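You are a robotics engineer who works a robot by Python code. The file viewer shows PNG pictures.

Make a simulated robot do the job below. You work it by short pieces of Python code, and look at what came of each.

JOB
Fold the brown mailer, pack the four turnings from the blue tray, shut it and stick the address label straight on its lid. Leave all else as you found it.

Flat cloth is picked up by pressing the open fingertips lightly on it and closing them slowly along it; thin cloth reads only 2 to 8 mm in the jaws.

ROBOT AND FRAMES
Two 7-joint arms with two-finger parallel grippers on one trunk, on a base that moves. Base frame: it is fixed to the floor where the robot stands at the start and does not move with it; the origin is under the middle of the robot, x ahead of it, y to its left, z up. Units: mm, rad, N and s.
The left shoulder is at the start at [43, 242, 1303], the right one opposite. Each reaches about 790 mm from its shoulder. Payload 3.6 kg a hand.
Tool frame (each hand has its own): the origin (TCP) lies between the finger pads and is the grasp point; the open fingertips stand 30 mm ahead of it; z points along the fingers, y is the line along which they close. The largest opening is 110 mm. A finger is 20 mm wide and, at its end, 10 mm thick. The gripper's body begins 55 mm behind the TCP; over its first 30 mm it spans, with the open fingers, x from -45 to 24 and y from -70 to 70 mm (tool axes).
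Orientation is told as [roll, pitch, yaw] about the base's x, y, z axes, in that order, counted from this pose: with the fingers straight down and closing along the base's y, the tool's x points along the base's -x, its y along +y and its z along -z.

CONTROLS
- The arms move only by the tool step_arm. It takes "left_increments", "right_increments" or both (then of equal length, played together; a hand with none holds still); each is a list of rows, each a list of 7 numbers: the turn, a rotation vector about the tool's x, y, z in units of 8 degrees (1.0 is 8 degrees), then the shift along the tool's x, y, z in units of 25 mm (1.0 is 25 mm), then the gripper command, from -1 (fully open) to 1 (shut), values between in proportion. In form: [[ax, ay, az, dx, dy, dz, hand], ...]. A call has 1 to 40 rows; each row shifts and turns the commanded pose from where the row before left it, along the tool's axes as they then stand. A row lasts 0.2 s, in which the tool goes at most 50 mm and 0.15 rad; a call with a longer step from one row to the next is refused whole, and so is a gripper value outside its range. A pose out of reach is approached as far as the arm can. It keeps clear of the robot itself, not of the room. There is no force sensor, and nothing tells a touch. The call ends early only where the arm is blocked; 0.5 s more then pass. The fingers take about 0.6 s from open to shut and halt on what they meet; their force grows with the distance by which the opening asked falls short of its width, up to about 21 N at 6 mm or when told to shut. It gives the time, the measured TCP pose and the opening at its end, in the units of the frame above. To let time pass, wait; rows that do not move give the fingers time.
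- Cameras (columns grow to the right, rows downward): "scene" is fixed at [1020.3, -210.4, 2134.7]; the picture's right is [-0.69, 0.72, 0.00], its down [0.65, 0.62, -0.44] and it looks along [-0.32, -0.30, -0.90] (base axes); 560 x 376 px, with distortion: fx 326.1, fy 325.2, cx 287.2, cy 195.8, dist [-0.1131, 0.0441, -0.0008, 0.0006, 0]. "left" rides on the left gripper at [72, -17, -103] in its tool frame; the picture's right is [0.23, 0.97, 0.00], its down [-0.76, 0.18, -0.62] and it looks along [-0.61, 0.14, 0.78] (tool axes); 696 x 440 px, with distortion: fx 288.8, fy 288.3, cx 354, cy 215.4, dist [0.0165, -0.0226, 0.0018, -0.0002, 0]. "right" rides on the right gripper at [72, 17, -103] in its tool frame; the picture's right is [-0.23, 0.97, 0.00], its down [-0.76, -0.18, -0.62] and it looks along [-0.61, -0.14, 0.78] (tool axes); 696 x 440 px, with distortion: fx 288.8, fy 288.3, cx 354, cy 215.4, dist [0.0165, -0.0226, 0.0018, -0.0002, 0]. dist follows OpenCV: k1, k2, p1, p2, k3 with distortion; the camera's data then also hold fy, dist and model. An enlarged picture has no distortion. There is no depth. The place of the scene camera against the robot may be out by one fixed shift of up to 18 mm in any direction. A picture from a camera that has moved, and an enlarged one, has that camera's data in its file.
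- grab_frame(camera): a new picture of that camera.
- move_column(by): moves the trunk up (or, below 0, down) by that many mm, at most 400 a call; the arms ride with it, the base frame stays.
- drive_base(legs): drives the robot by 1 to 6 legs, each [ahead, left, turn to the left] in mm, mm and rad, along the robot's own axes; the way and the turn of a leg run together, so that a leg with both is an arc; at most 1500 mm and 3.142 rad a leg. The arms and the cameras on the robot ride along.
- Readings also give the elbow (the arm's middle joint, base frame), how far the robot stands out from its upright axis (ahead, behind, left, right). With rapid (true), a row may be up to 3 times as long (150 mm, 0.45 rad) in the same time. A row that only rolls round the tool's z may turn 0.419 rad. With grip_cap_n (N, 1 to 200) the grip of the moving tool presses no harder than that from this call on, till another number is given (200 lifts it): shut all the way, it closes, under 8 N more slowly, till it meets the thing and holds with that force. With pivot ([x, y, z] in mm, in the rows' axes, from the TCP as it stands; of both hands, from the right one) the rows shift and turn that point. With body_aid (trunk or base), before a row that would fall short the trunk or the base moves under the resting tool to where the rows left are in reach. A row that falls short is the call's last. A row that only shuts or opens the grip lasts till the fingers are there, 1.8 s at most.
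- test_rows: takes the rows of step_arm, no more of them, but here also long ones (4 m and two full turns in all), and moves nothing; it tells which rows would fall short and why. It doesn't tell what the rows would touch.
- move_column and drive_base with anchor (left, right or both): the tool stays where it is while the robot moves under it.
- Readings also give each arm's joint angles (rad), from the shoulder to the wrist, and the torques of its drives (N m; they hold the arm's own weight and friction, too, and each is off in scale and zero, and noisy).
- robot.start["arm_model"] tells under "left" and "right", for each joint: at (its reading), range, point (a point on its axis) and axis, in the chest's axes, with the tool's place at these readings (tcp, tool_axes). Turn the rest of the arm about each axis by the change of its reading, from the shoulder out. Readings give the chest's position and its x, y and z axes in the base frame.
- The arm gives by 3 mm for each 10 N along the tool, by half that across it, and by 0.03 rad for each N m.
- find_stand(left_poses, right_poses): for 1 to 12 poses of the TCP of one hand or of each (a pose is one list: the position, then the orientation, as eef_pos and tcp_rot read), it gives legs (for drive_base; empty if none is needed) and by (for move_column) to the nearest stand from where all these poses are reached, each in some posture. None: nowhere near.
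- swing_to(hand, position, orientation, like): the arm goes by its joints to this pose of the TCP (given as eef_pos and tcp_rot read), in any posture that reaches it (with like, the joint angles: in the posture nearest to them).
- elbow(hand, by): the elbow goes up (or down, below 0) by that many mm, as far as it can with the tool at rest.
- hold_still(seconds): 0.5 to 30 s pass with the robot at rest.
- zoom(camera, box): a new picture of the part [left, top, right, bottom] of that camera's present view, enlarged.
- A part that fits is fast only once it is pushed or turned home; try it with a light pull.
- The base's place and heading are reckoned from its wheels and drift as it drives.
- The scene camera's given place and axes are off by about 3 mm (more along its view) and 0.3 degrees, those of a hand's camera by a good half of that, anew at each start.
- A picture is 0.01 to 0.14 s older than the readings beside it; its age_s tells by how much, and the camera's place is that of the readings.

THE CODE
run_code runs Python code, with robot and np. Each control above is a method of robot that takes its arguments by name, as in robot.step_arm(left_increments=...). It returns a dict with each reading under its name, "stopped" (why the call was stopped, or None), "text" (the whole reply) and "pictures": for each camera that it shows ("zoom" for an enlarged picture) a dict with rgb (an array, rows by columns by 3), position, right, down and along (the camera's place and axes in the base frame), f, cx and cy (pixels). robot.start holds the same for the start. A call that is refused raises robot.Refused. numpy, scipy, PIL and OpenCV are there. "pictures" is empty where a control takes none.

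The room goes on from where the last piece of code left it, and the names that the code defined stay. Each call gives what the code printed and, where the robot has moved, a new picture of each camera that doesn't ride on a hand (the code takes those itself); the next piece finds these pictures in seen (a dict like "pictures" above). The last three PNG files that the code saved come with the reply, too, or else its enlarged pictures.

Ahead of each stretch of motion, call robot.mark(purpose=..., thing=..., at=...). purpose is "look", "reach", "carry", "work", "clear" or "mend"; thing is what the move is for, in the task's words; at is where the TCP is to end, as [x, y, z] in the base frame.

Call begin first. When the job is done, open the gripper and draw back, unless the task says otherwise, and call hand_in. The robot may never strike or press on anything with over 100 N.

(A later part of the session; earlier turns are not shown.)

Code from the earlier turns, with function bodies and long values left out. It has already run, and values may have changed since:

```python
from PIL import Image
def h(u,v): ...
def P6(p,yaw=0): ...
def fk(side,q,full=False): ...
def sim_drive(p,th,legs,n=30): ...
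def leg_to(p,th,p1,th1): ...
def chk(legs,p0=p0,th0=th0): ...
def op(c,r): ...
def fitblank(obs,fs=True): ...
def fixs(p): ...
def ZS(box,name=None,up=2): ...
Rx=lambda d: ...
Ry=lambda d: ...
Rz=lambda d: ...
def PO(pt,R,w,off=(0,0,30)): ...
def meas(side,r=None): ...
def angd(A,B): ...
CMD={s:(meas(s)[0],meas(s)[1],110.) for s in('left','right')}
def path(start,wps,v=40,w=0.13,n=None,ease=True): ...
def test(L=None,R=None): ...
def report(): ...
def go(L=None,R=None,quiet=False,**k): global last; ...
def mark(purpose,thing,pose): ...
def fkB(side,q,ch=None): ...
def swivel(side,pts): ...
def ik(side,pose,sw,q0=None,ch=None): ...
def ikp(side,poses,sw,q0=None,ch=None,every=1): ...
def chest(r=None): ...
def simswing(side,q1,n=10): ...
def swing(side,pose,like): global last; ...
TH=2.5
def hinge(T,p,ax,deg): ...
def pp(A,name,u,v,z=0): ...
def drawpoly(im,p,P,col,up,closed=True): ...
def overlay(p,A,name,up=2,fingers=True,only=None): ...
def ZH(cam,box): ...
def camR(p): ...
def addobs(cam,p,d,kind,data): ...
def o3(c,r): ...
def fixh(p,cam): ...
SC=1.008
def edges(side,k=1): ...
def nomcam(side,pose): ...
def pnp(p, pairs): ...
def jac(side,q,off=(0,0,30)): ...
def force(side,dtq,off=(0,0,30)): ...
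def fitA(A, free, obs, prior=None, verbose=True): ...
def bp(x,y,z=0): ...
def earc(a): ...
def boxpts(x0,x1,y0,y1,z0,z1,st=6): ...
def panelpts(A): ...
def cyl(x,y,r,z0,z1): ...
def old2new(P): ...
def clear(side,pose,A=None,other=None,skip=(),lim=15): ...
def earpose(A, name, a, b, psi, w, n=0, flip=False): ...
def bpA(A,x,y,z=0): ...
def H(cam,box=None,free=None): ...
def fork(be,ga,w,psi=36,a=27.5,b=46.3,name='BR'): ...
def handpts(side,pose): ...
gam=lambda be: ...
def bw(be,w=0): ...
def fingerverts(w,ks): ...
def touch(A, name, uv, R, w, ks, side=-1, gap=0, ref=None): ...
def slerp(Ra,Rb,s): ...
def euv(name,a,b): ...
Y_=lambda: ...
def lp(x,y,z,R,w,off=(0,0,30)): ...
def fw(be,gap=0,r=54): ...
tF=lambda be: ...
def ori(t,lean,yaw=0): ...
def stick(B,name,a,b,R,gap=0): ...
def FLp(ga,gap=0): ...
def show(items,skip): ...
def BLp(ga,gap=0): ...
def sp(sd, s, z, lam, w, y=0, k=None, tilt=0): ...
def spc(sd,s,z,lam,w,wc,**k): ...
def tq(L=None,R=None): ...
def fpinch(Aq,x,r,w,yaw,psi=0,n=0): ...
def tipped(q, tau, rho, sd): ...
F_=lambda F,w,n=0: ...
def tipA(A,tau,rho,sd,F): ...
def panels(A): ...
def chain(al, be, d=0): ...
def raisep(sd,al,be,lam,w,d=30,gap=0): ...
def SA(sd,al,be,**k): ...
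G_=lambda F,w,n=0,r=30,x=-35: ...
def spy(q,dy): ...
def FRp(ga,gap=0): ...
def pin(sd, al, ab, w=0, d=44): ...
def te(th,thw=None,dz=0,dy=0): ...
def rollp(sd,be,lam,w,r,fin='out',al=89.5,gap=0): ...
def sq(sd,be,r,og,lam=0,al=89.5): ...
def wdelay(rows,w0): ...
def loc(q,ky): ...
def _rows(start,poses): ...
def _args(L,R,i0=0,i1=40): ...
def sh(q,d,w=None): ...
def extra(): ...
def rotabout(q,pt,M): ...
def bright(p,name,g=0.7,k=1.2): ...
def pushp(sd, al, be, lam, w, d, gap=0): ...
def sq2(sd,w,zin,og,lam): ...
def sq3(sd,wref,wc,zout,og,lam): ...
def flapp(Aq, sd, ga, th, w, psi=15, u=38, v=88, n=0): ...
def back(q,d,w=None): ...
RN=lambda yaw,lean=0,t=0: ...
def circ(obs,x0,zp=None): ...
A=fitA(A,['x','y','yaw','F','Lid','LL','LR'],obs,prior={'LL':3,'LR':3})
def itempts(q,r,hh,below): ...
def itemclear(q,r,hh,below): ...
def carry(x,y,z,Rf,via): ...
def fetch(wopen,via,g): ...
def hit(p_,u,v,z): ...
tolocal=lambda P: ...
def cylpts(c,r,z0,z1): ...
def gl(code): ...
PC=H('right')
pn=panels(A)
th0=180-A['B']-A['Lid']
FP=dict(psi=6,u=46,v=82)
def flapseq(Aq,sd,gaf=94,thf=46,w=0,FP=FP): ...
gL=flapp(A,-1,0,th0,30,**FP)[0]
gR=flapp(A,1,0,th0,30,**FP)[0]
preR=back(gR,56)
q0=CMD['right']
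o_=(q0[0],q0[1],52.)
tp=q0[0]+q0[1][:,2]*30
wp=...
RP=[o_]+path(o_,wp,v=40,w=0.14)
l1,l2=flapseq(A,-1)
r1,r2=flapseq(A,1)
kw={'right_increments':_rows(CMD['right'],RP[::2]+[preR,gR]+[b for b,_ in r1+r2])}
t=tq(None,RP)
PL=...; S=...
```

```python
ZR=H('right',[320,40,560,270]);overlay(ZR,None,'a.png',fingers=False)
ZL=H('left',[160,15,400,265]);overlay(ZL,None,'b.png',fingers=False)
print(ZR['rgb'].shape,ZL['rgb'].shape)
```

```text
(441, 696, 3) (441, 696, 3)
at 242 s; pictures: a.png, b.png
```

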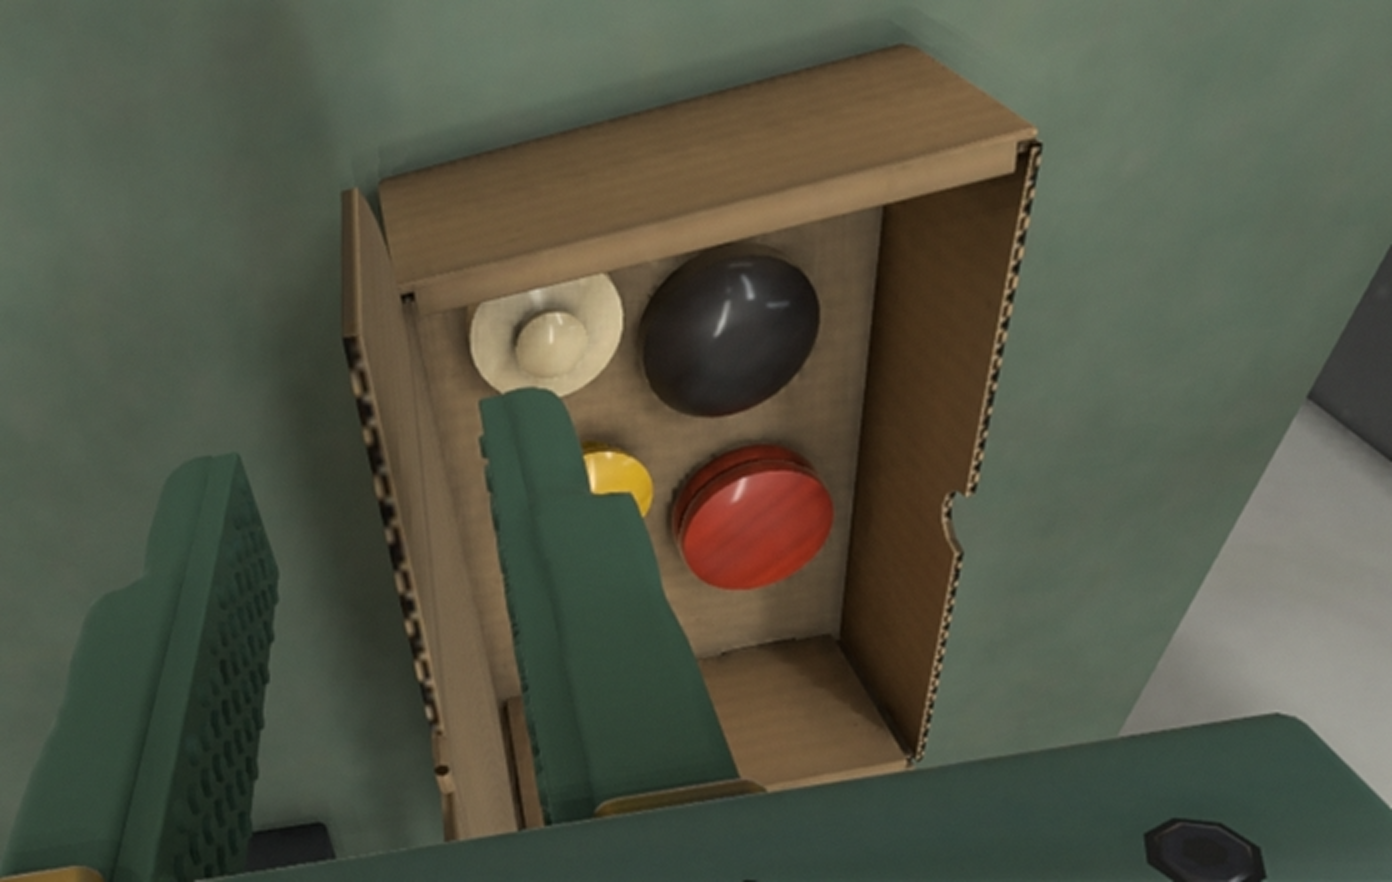

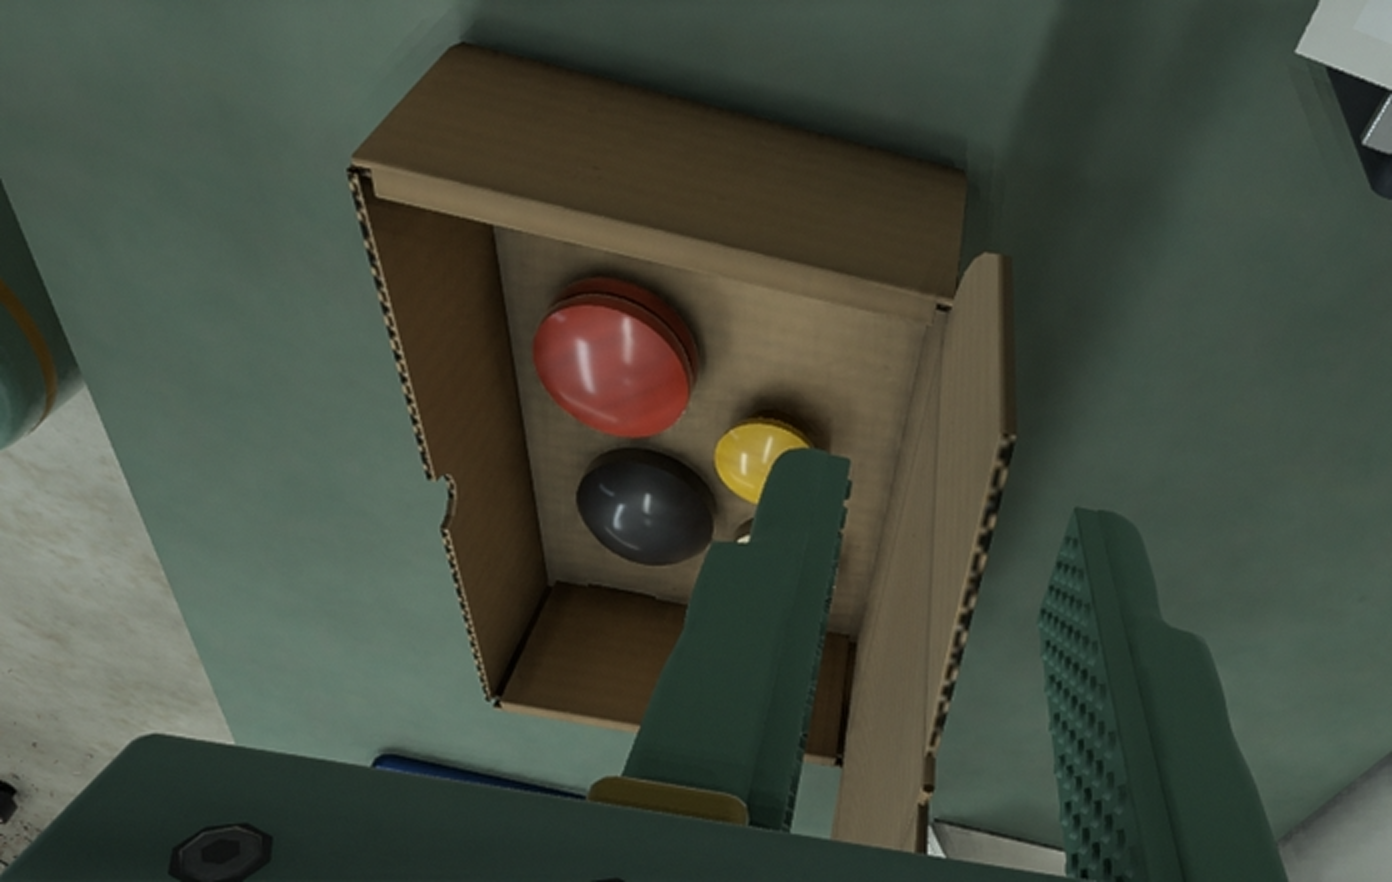

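```python
def ob(p_,u,v,nm,x,y,n=0): return (p_,h(u,v),nm,(x/SC,y/SC,n))
oR=[ob(ZR,358,337,'LR',166.3,261.6),ob(ZR,345,338,'LR',166.3,261.6,-2.5),ob(ZR,357,191,'LR',166.3,209.2),ob(ZR,442,786,'Lid',105.3,290.3,-1.25),
    ob(ZR,970,493,'F',10.1,-145.5,-1.25),ob(ZR,959,553,'F',-10.1,-145.5,-1.25),ob(ZR,1037,145,'F',112.9,-145.5,-1.25),ob(ZR,918,758,'F',-112.9,-145.5,-1.25)]
oL=[ob(ZL,1002,434,'LL',-166.3,261.6),ob(ZL,1016,436,'LL',-166.3,261.6,-2.5),ob(ZL,997,254,'LL',-166.3,209.2),ob(ZL,929,791,'Lid',-105.3,290.3,-1.25),
    ob(ZL,431,479,'F',-10.1,-145.5,-1.25),ob(ZL,444,531,'F',10.1,-145.5,-1.25),ob(ZL,352,171,'F',-112.9,-145.5,-1.25),ob(ZL,491,702,'F',112.9,-145.5,-1.25)]
pri={'F':1,'B':1,'Lid':3,'LL':2,'LR':2}
AR=fitA(A,['x','y','yaw','Lid','F','LR'],oR,pri);AL=fitA(A,['x','y','yaw','Lid','F','LL'],oL,pri);AB=fitA(A,['x','y','yaw','Lid','F','LL','LR'],oL+oR,pri)
def locq(Aq,P): return Rz(Aq['yaw']).T@(np.array(P)-[Aq['x'],Aq['y'],0])
for nm,p_,Aq,pts in(('R',ZR,AR,[(417,312),(1014,172),(402,291),(1036,130)]),('L',ZL,AL,[(931,324),(377,199),(955,300),(352,160)])):
    for z in(71,74): print(nm,z,[np.round(locq(Aq,hit(p_,u,v,z))[:2],1).tolist() for u,v in pts])
print(pp(A,'B',(112.9/SC,145.2/SC)) if False else '')
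for nm in('B','F','SR'):
    T,poly=panels(A)[nm];print(nm,[np.round(locq(A,(T@np.array([a,b,0,1]))[:3]),1).tolist() for a,b in poly][:4])
```

```text
{'x': -14.7, 'y': 59.4, 'yaw': 7.4, 'Lid': 0.8, 'F': 88.0, 'LR': 1.5} res [ 0.  -0.6 -0.  -0.2  0.1  0.1  0.1  0.8 -0.   1.2  0.1 -1.5 -1.2  0.2  0.9  0.6 -0.3 -0.4  0.3  0.4 -0.4 -0.7 -0.7  1.5]
{'x': -15.0, 'y': 59.0, 'yaw': 7.4, 'Lid': -0.1, 'F': 87.8, 'LL': -0.1} res [ 0.2 -0.2  0.1  0.2 -0.   0.1  0.5  0.4  0.3 -0.8 -0.1 -1.3  0.9  0.8  0.7 -1.  -0.1 -1.1  0.8 -0.3  0.7 -0.7 -0.4 -1. ]
{'x': -14.9, 'y': 59.0, 'yaw': 7.3, 'Lid': 0.3, 'F': 88.0, 'LL': -0.4, 'LR': 1.7} res [ 0.4 -0.3  0.2  0.4 -0.1  0.3  0.6  0.6  0.4 -0.6 -0.8 -1.2  0.9  1.   0.6 -1.   0.  -1.2  0.8  0.1  0.5 -0.7 -0.4 -1.  -0.1 -0.4  0.  -0.3  0.3  0.2  0.   0.5 -0.   1.2  0.8 -1.5 -1.4 -0.1  1.1
  0.5 -0.5 -0.1  0.1  0.  -0.1 -0.9 -0.8  1.7]
R 71 [[110.8, 70.4], [108.1, -72.3], [117.1, 72.9], [116.8, -75.7]]
R 74 [[112.3, 70.4], [109.6, -70.6], [118.5, 72.9], [118.2, -74.0]]
L 71 [[-109.5, 72.4], [-109.0, -71.0], [-118.1, 77.3], [-117.9, -74.8]]
L 74 [[-111.5, 72.3], [-110.9, -69.4], [-119.9, 77.1], [-119.8, -73.1]]

B [[-112.9, 73.1, -1.6], [112.9, 73.1, -1.6], [112.9, 76.4, 69.1], [-112.9, 76.4, 69.1]]
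F [[-112.9, -73.1, -1.6], [112.9, -73.1, -1.6], [112.9, -76.0, 69.4], [10.1, -76.0, 69.4]]
SR [[114.2, -75.4, -1.6], [116.7, -75.4, 70.2], [116.7, 75.4, 70.2], [114.2, 75.4, -1.6]]
at 242 s; pictures: none, as the robot has not moved
```

```python
A.update(x=-14.9,y=59.1,yaw=7.35,Lid=0.4,F=88.0)
th0=180-A['B']-A['Lid']
gL=flapp(A,-1,0,th0,26,**FP)[0];gR=flapp(A,1,0,th0,26,**FP)[0]
LP=path(CMD['left'],[gL],n=4);RP=path(CMD['right'],[gR],n=4)
print(tq(LP,RP))
mark('reach','side flaps of the lid',gR)
go(LP,RP)
PR=H('right');overlay(PR,A,'a.png')
PL=H('left');overlay(PL,A,'c.png')
```

```text
every row is in reach
left tcp [-177.9  119.3  180.7] tip [-174.7  118.5  150.9] err [ 0.7 -1.3 -0.1] rot err [-0.1  0.2  0. ] w 26.1 / 26.0 elbow [-289. -139.  295.]
   q [0.944, 0.672, -0.682, 1.506, 2.005, -2.388, -0.089] tq [15.94, 4.85, 4.79, 3.39, 0.14, 0.0, 0.12]
right tcp [126.8 160.7 178.8] tip [123.8 159.  149. ] err [-1.   0.5 -2. ] rot err [-0.3  0.  -0.2] w 26.0 / 26.0 elbow [351. -20. 299.]
   q [1.117, 0.026, -0.88, 1.162, 1.752, -2.314, 0.089] tq [16.66, -1.92, 4.77, 3.85, 0.1, 0.11, -0.02]
t 244.0 stopped None chest [ 150.6 -337.4  439.1]
at 244 s; pictures: scene, a.png, c.png
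```

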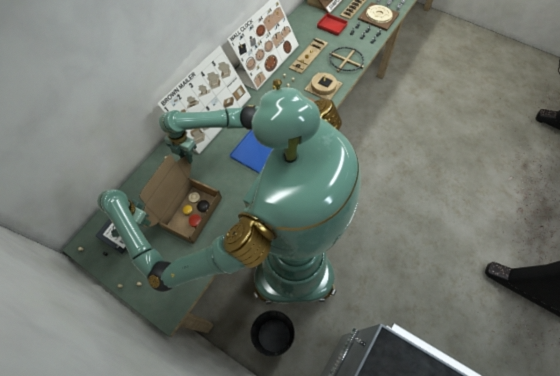

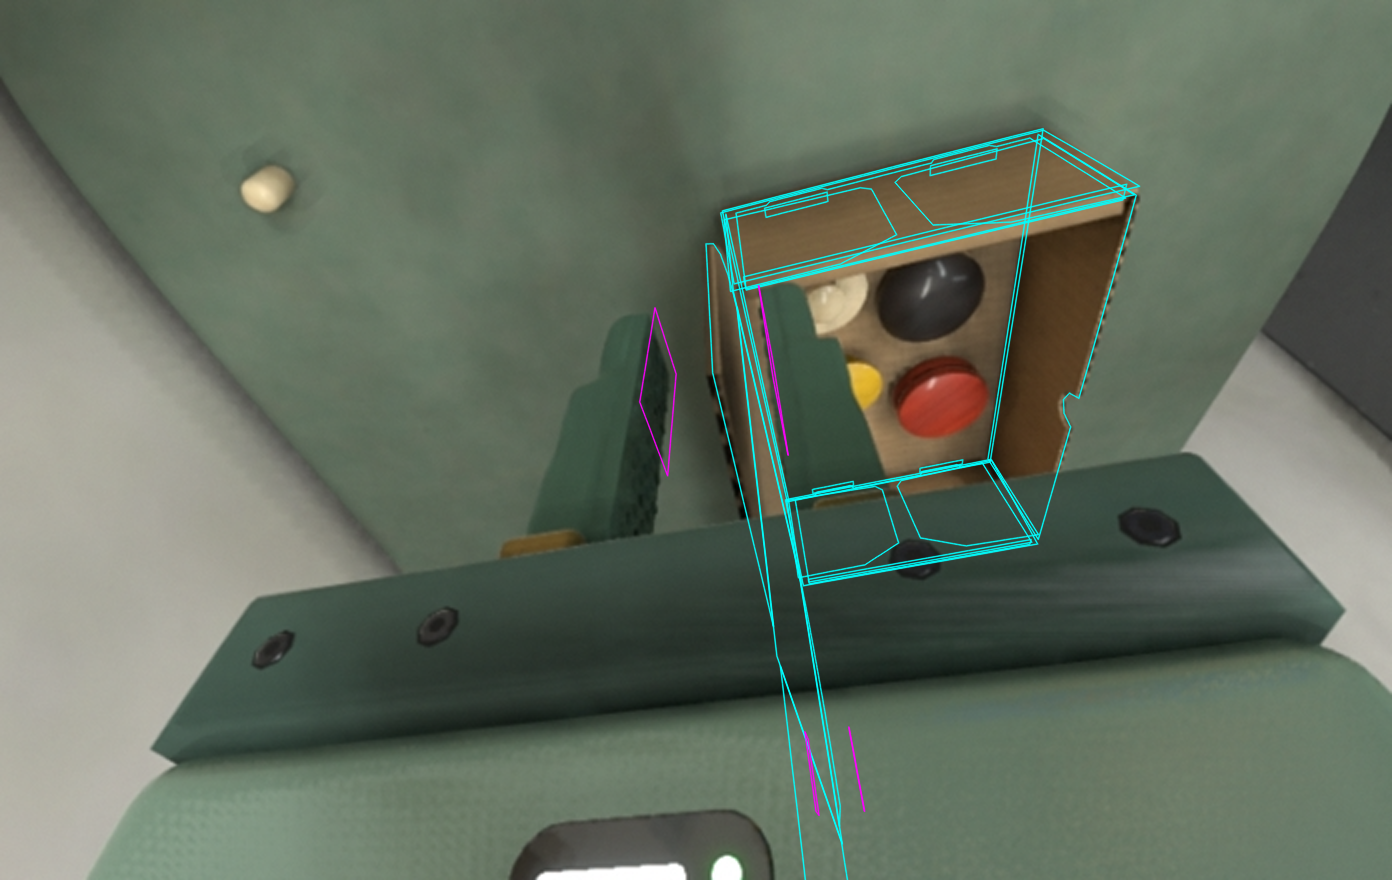

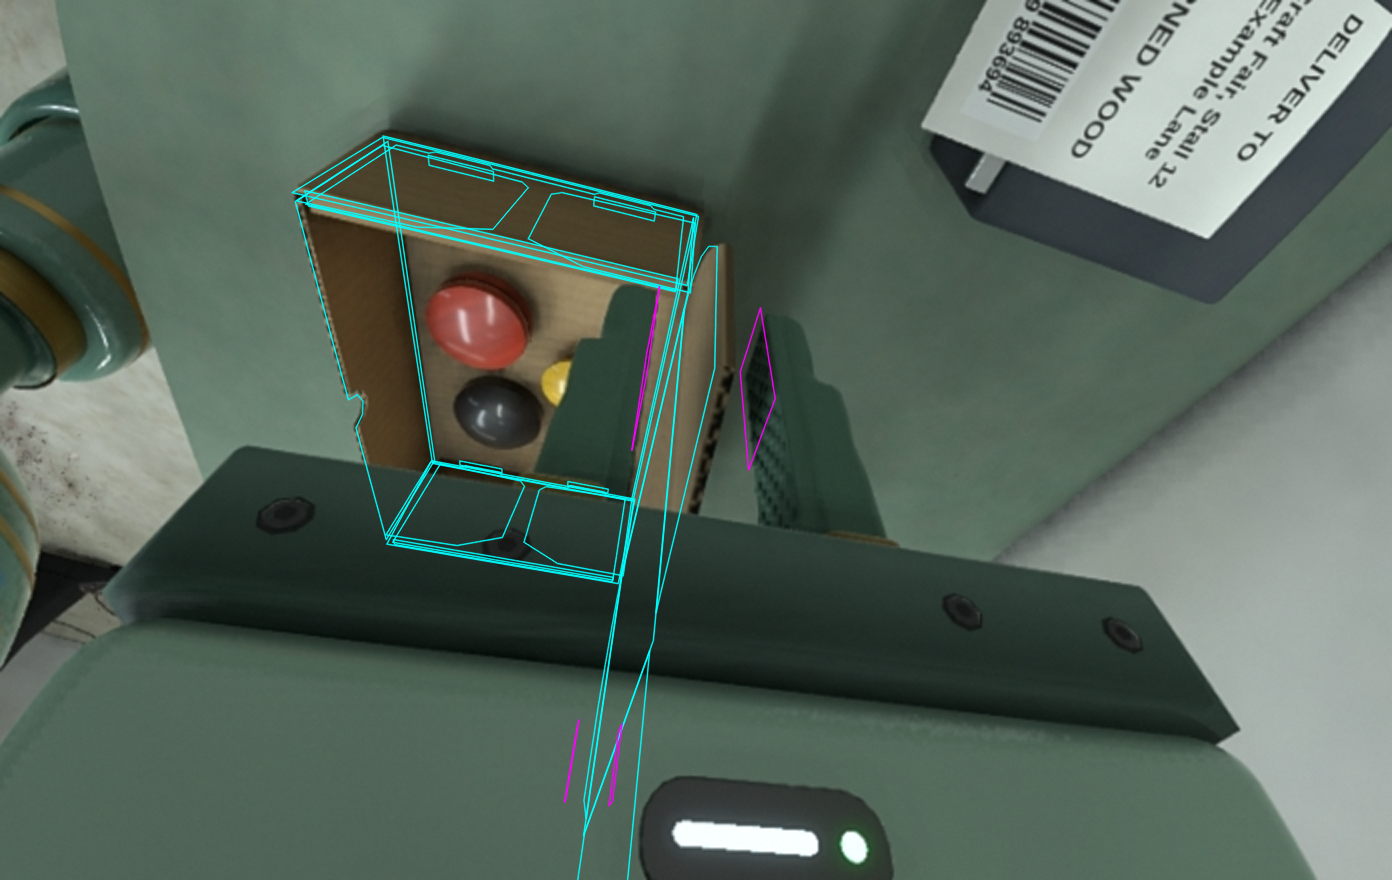

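```python
PLab1=PL;ZLab1=H('left',[440,0,696,162]);overlay(ZLab1,None,'d.png',fingers=False)
gs=93*np.array([.04,.12,.2,.285,.37,.455,.54,.625,.71,.795,.88,.95,1])
LP=[flapp(A,-1,ga,th0,0,**FP)[0] for ga in gs];RP=[flapp(A,1,ga,th0,0,**FP)[0] for ga in gs]
mark('work','fold the side flaps of the lid',RP[-1])
go([(gL[0],gL[1],0.)],[(gR[0],gR[1],0.)],quiet=True);print(meas('left')[2],meas('right')[2])
go(LP,RP)
A.update(LL=93,LR=93)
PR=H('right');overlay(PR,A,'a.png')
PL=H('left');overlay(PL,A,'c.png')
S=ZS([160,150,240,240]);overlay(S,A,'b.png',fingers=False)
```

```text
2.3 2.5
left tcp [-121.5   77.7  183. ] tip [-122.    79.6  153.1] err [-0.5 -1.   0.3] rot err [-0.1  0.1  0. ] w 2.1 / 0.0 elbow [-312. -144.  322.]
   q [1.061, 0.78, -1.021, 1.85, 1.929, -2.189, 1.777] tq [13.63, 3.08, 5.75, 2.5, 0.07, 0.22, 0.06]
right tcp [ 82.1 105.3 182.8] tip [ 82.1 107.1 152.9] err [-0.6  0.3  0.1] rot err [-0.3 -0.1  0.2] w 2.1 / 0.0 elbow [347. -14. 317.]
   q [1.206, 0.021, -1.19, 1.367, 1.806, -2.244, 1.993] tq [15.62, -2.59, 6.39, 3.18, -0.03, 0.17, -0.04]
t 247.6 stopped None chest [ 151.1 -336.8  438.9]
at 248 s; pictures: scene, a.png, c.png, b.png
```

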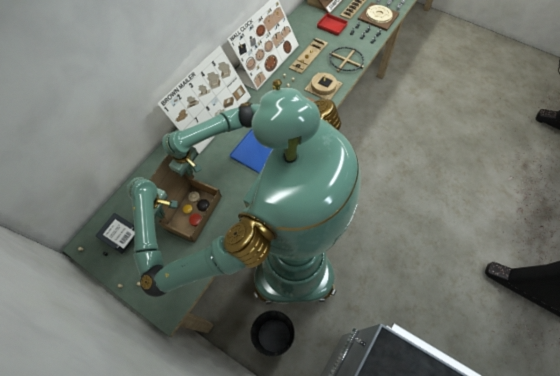

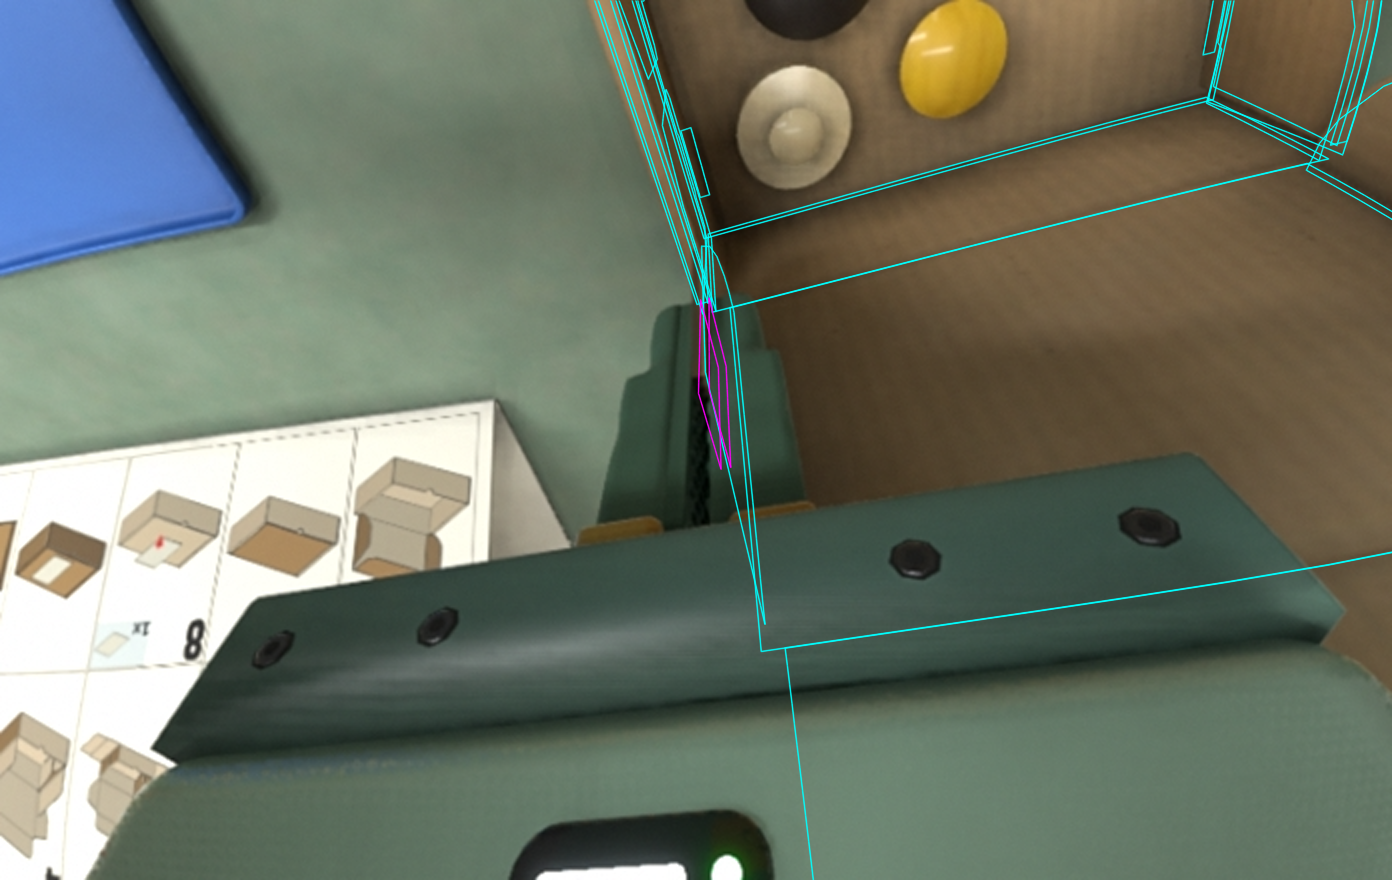

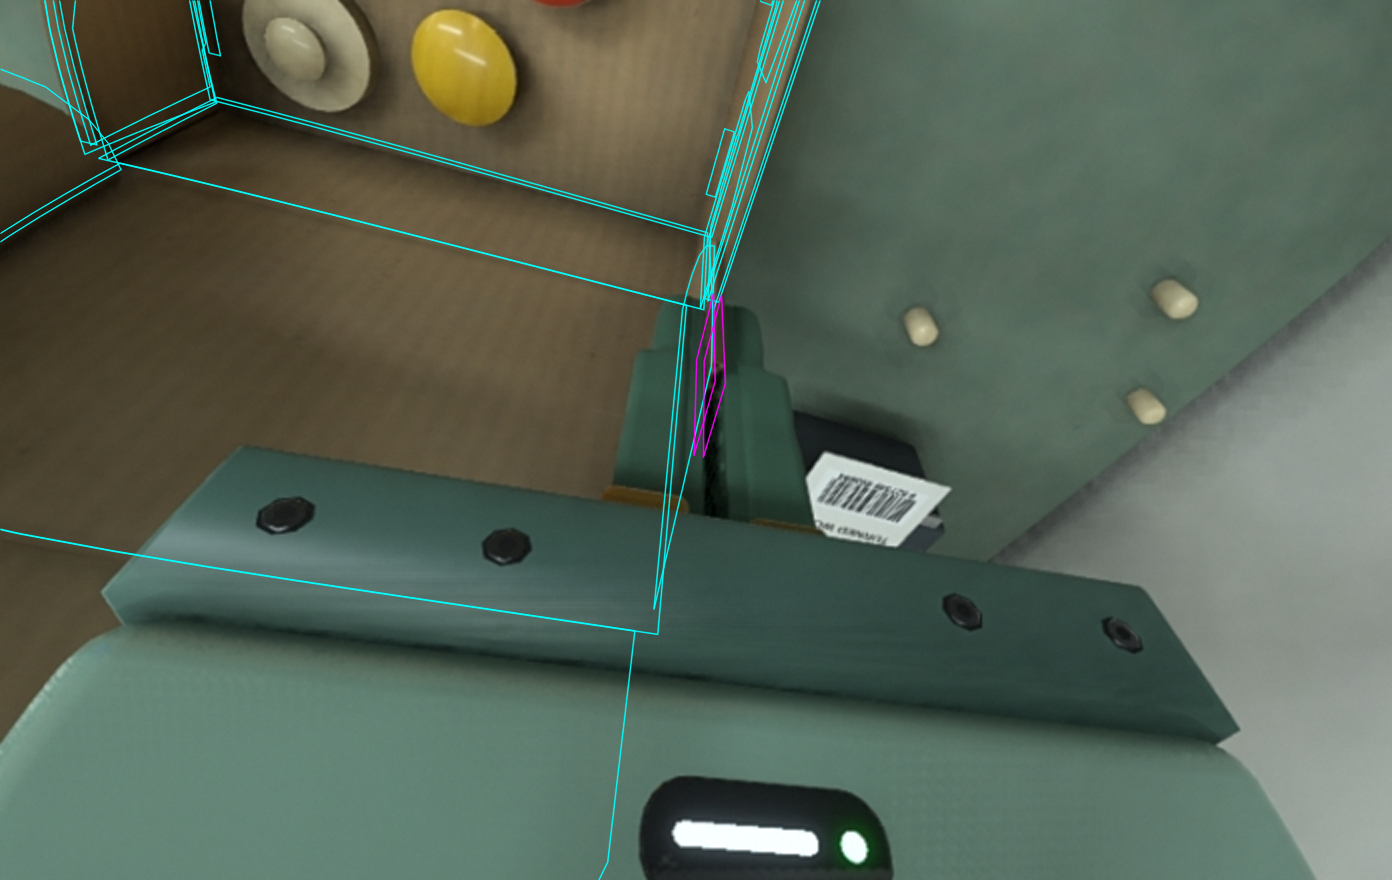

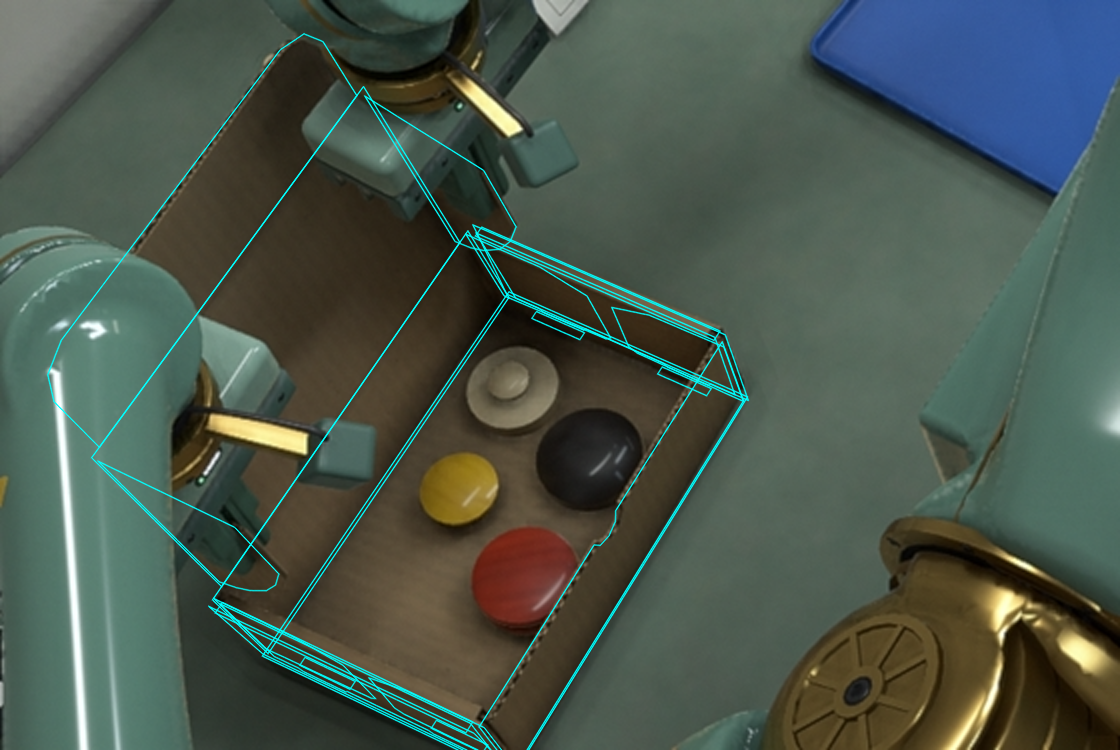

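```python
ZSheet=H('right',[0,190,260,340]);Image.fromarray(ZSheet['rgb']).rotate(180).resize((1392,882),Image.LANCZOS).save('c.png')
ths=th0+(54-th0)*np.array([.07,.22,.39,.56,.73,.88,.97,1])
LP=[flapp(A,-1,93,t_,0,**FP)[0] for t_ in ths];RP=[flapp(A,1,93,t_,0,**FP)[0] for t_ in ths]
t=tq(LP,RP);print(t)
if t.startswith('every'):
    mark('work','lower the lid, flaps inside the walls',RP[-1])
    go(LP,RP)
    A.update(Lid=180-A['B']-54)
    PR=H('right');overlay(PR,A,'a.png',only=('Lid','LR','LL','B','F','SR','SL'))
    S=ZS([160,150,240,240]);overlay(S,A,'b.png',fingers=False,only=('Lid','LR','LL','Tuck','F'))
```

```text
every row is in reach
left tcp [-112.6   15.7  132.1] tip [-115.5   35.7  109.9] err [ 0.7 -2.7  1.4] rot err [0.2 0.4 0. ] w 2.1 / 0.0 elbow [-344. -260.  270.]
   q [0.524, 0.979, -1.031, 2.368, 0.684, -1.7, 1.845] tq [6.88, 5.52, 3.14, 3.6, 0.09, 0.35, 0.07]
right tcp [ 89.6  44.2 130.9] tip [ 87.   63.9 108.5] err [-1.  -0.5  0.2] rot err [-0.4  0.   0.3] w 2.1 / 0.0 elbow [392. -51. 247.]
   q [0.974, 0.164, -1.518, 1.908, 0.932, -2.133, 2.302] tq [11.74, -3.91, 6.59, 3.12, -0.64, -0.34, -0.05]
t 249.7 stopped None chest [ 151.2 -337.7  439.1]
at 250 s; pictures: scene, c.png, a.png, b.png
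```

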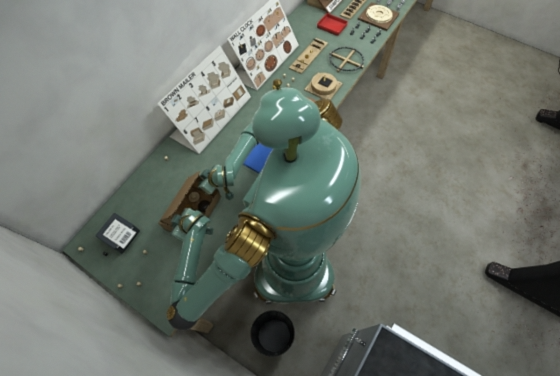

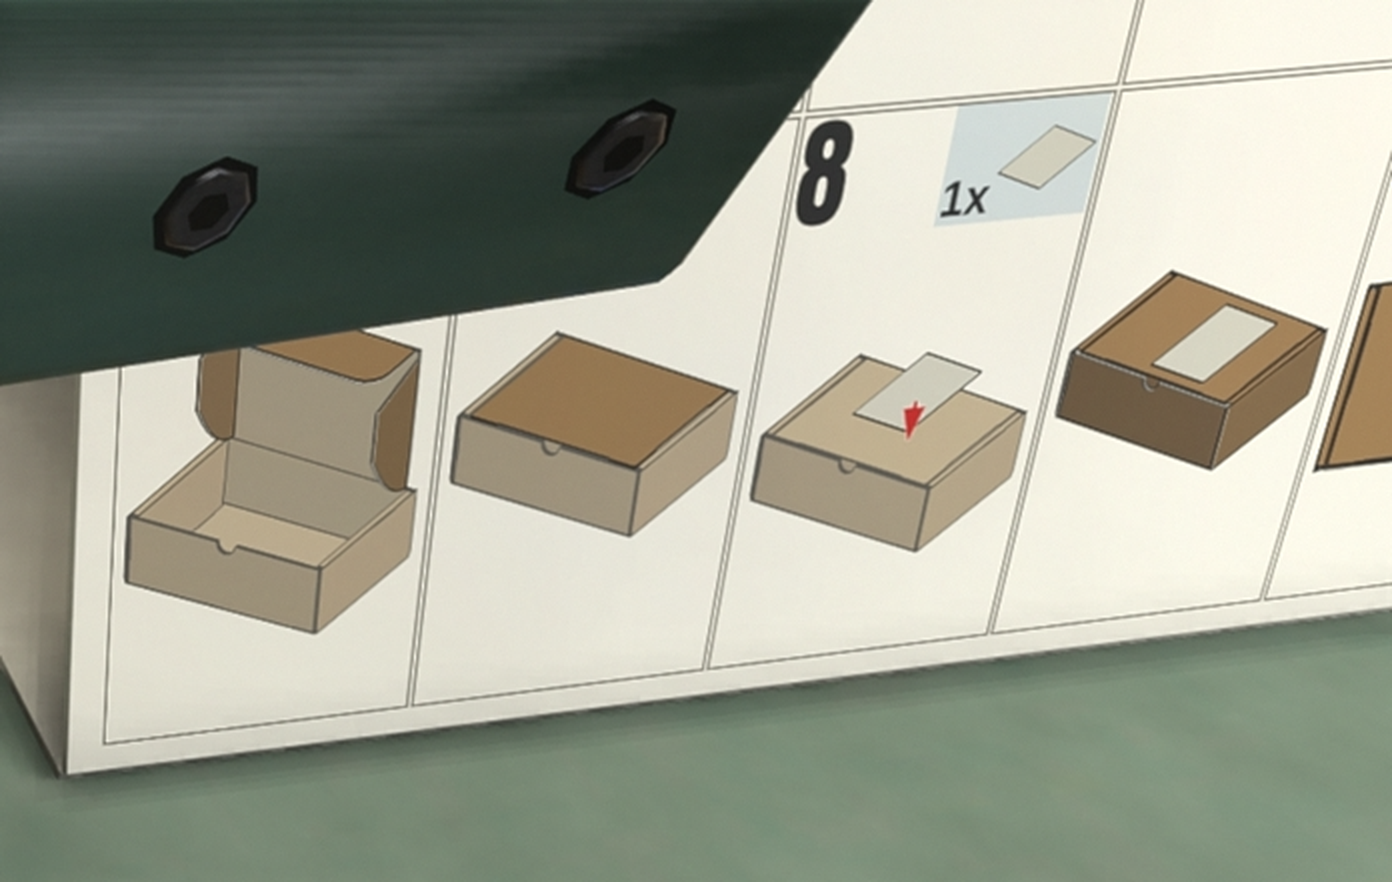

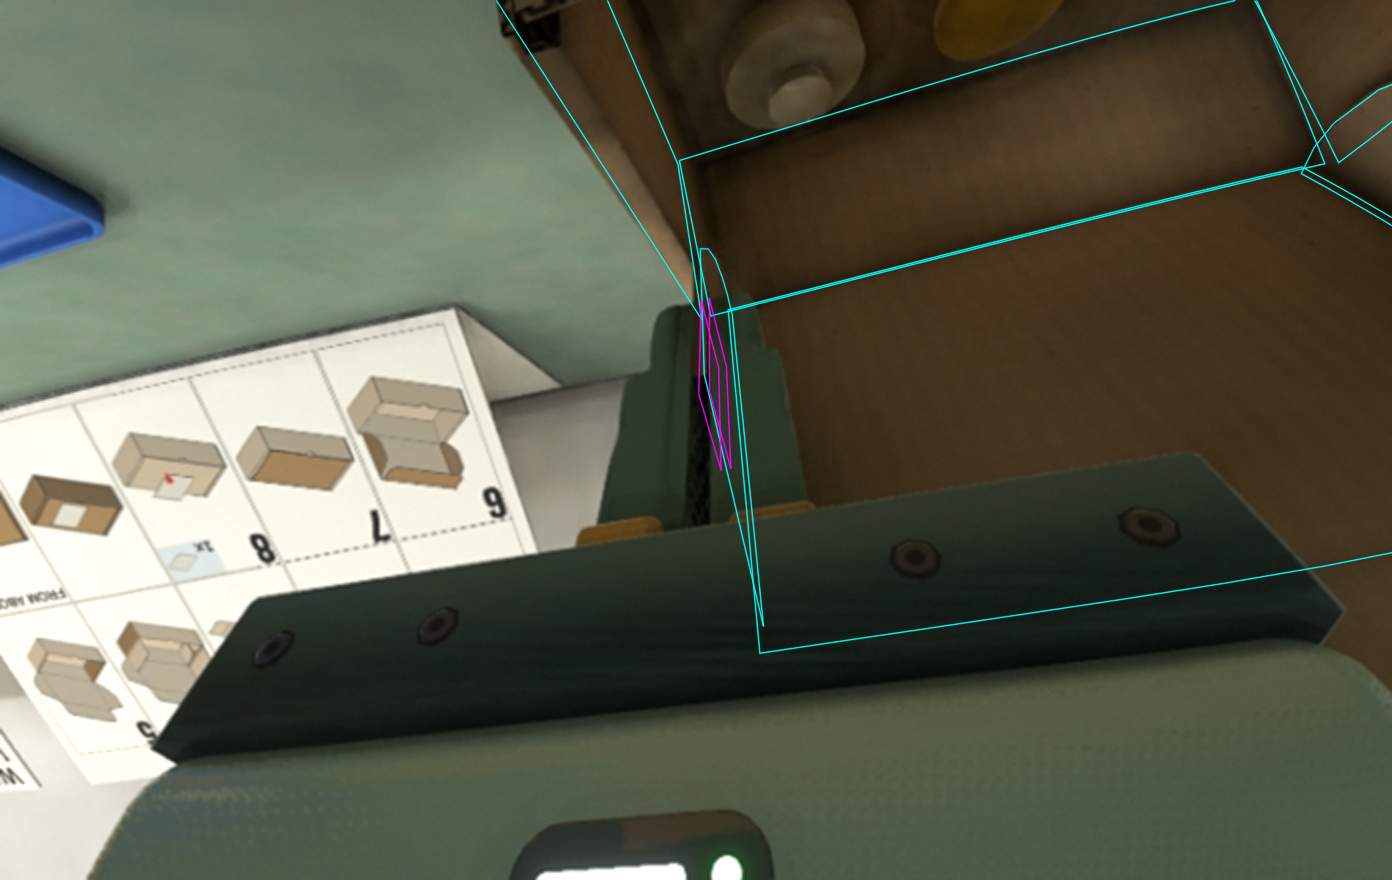

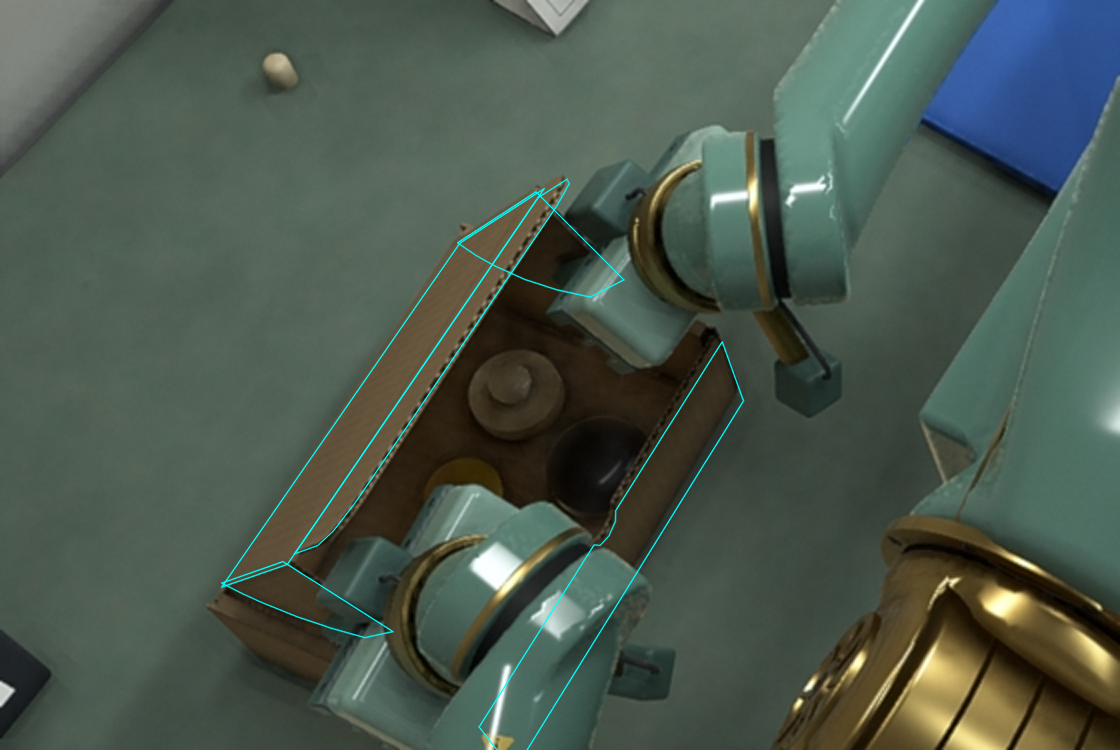

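```python
PL=H('left');overlay(PL,A,'c.png',only=('Lid','LR','LL','B','F','SR','SL'))
bright(PR,'a.png') if False else None
im=np.clip((PR['rgb']/255.)**0.6*255,0,255).astype(np.uint8);Image.fromarray(im).resize((1392,880),Image.BICUBIC).save('a.png')
S=ZS([160,150,240,240]);im=np.clip((S['rgb']/255.)**0.65*255,0,255).astype(np.uint8);Image.fromarray(im).resize((1120,752),Image.BICUBIC).save('b.png')
```

```text
at 250 s; pictures: c.png, a.png, b.png
```

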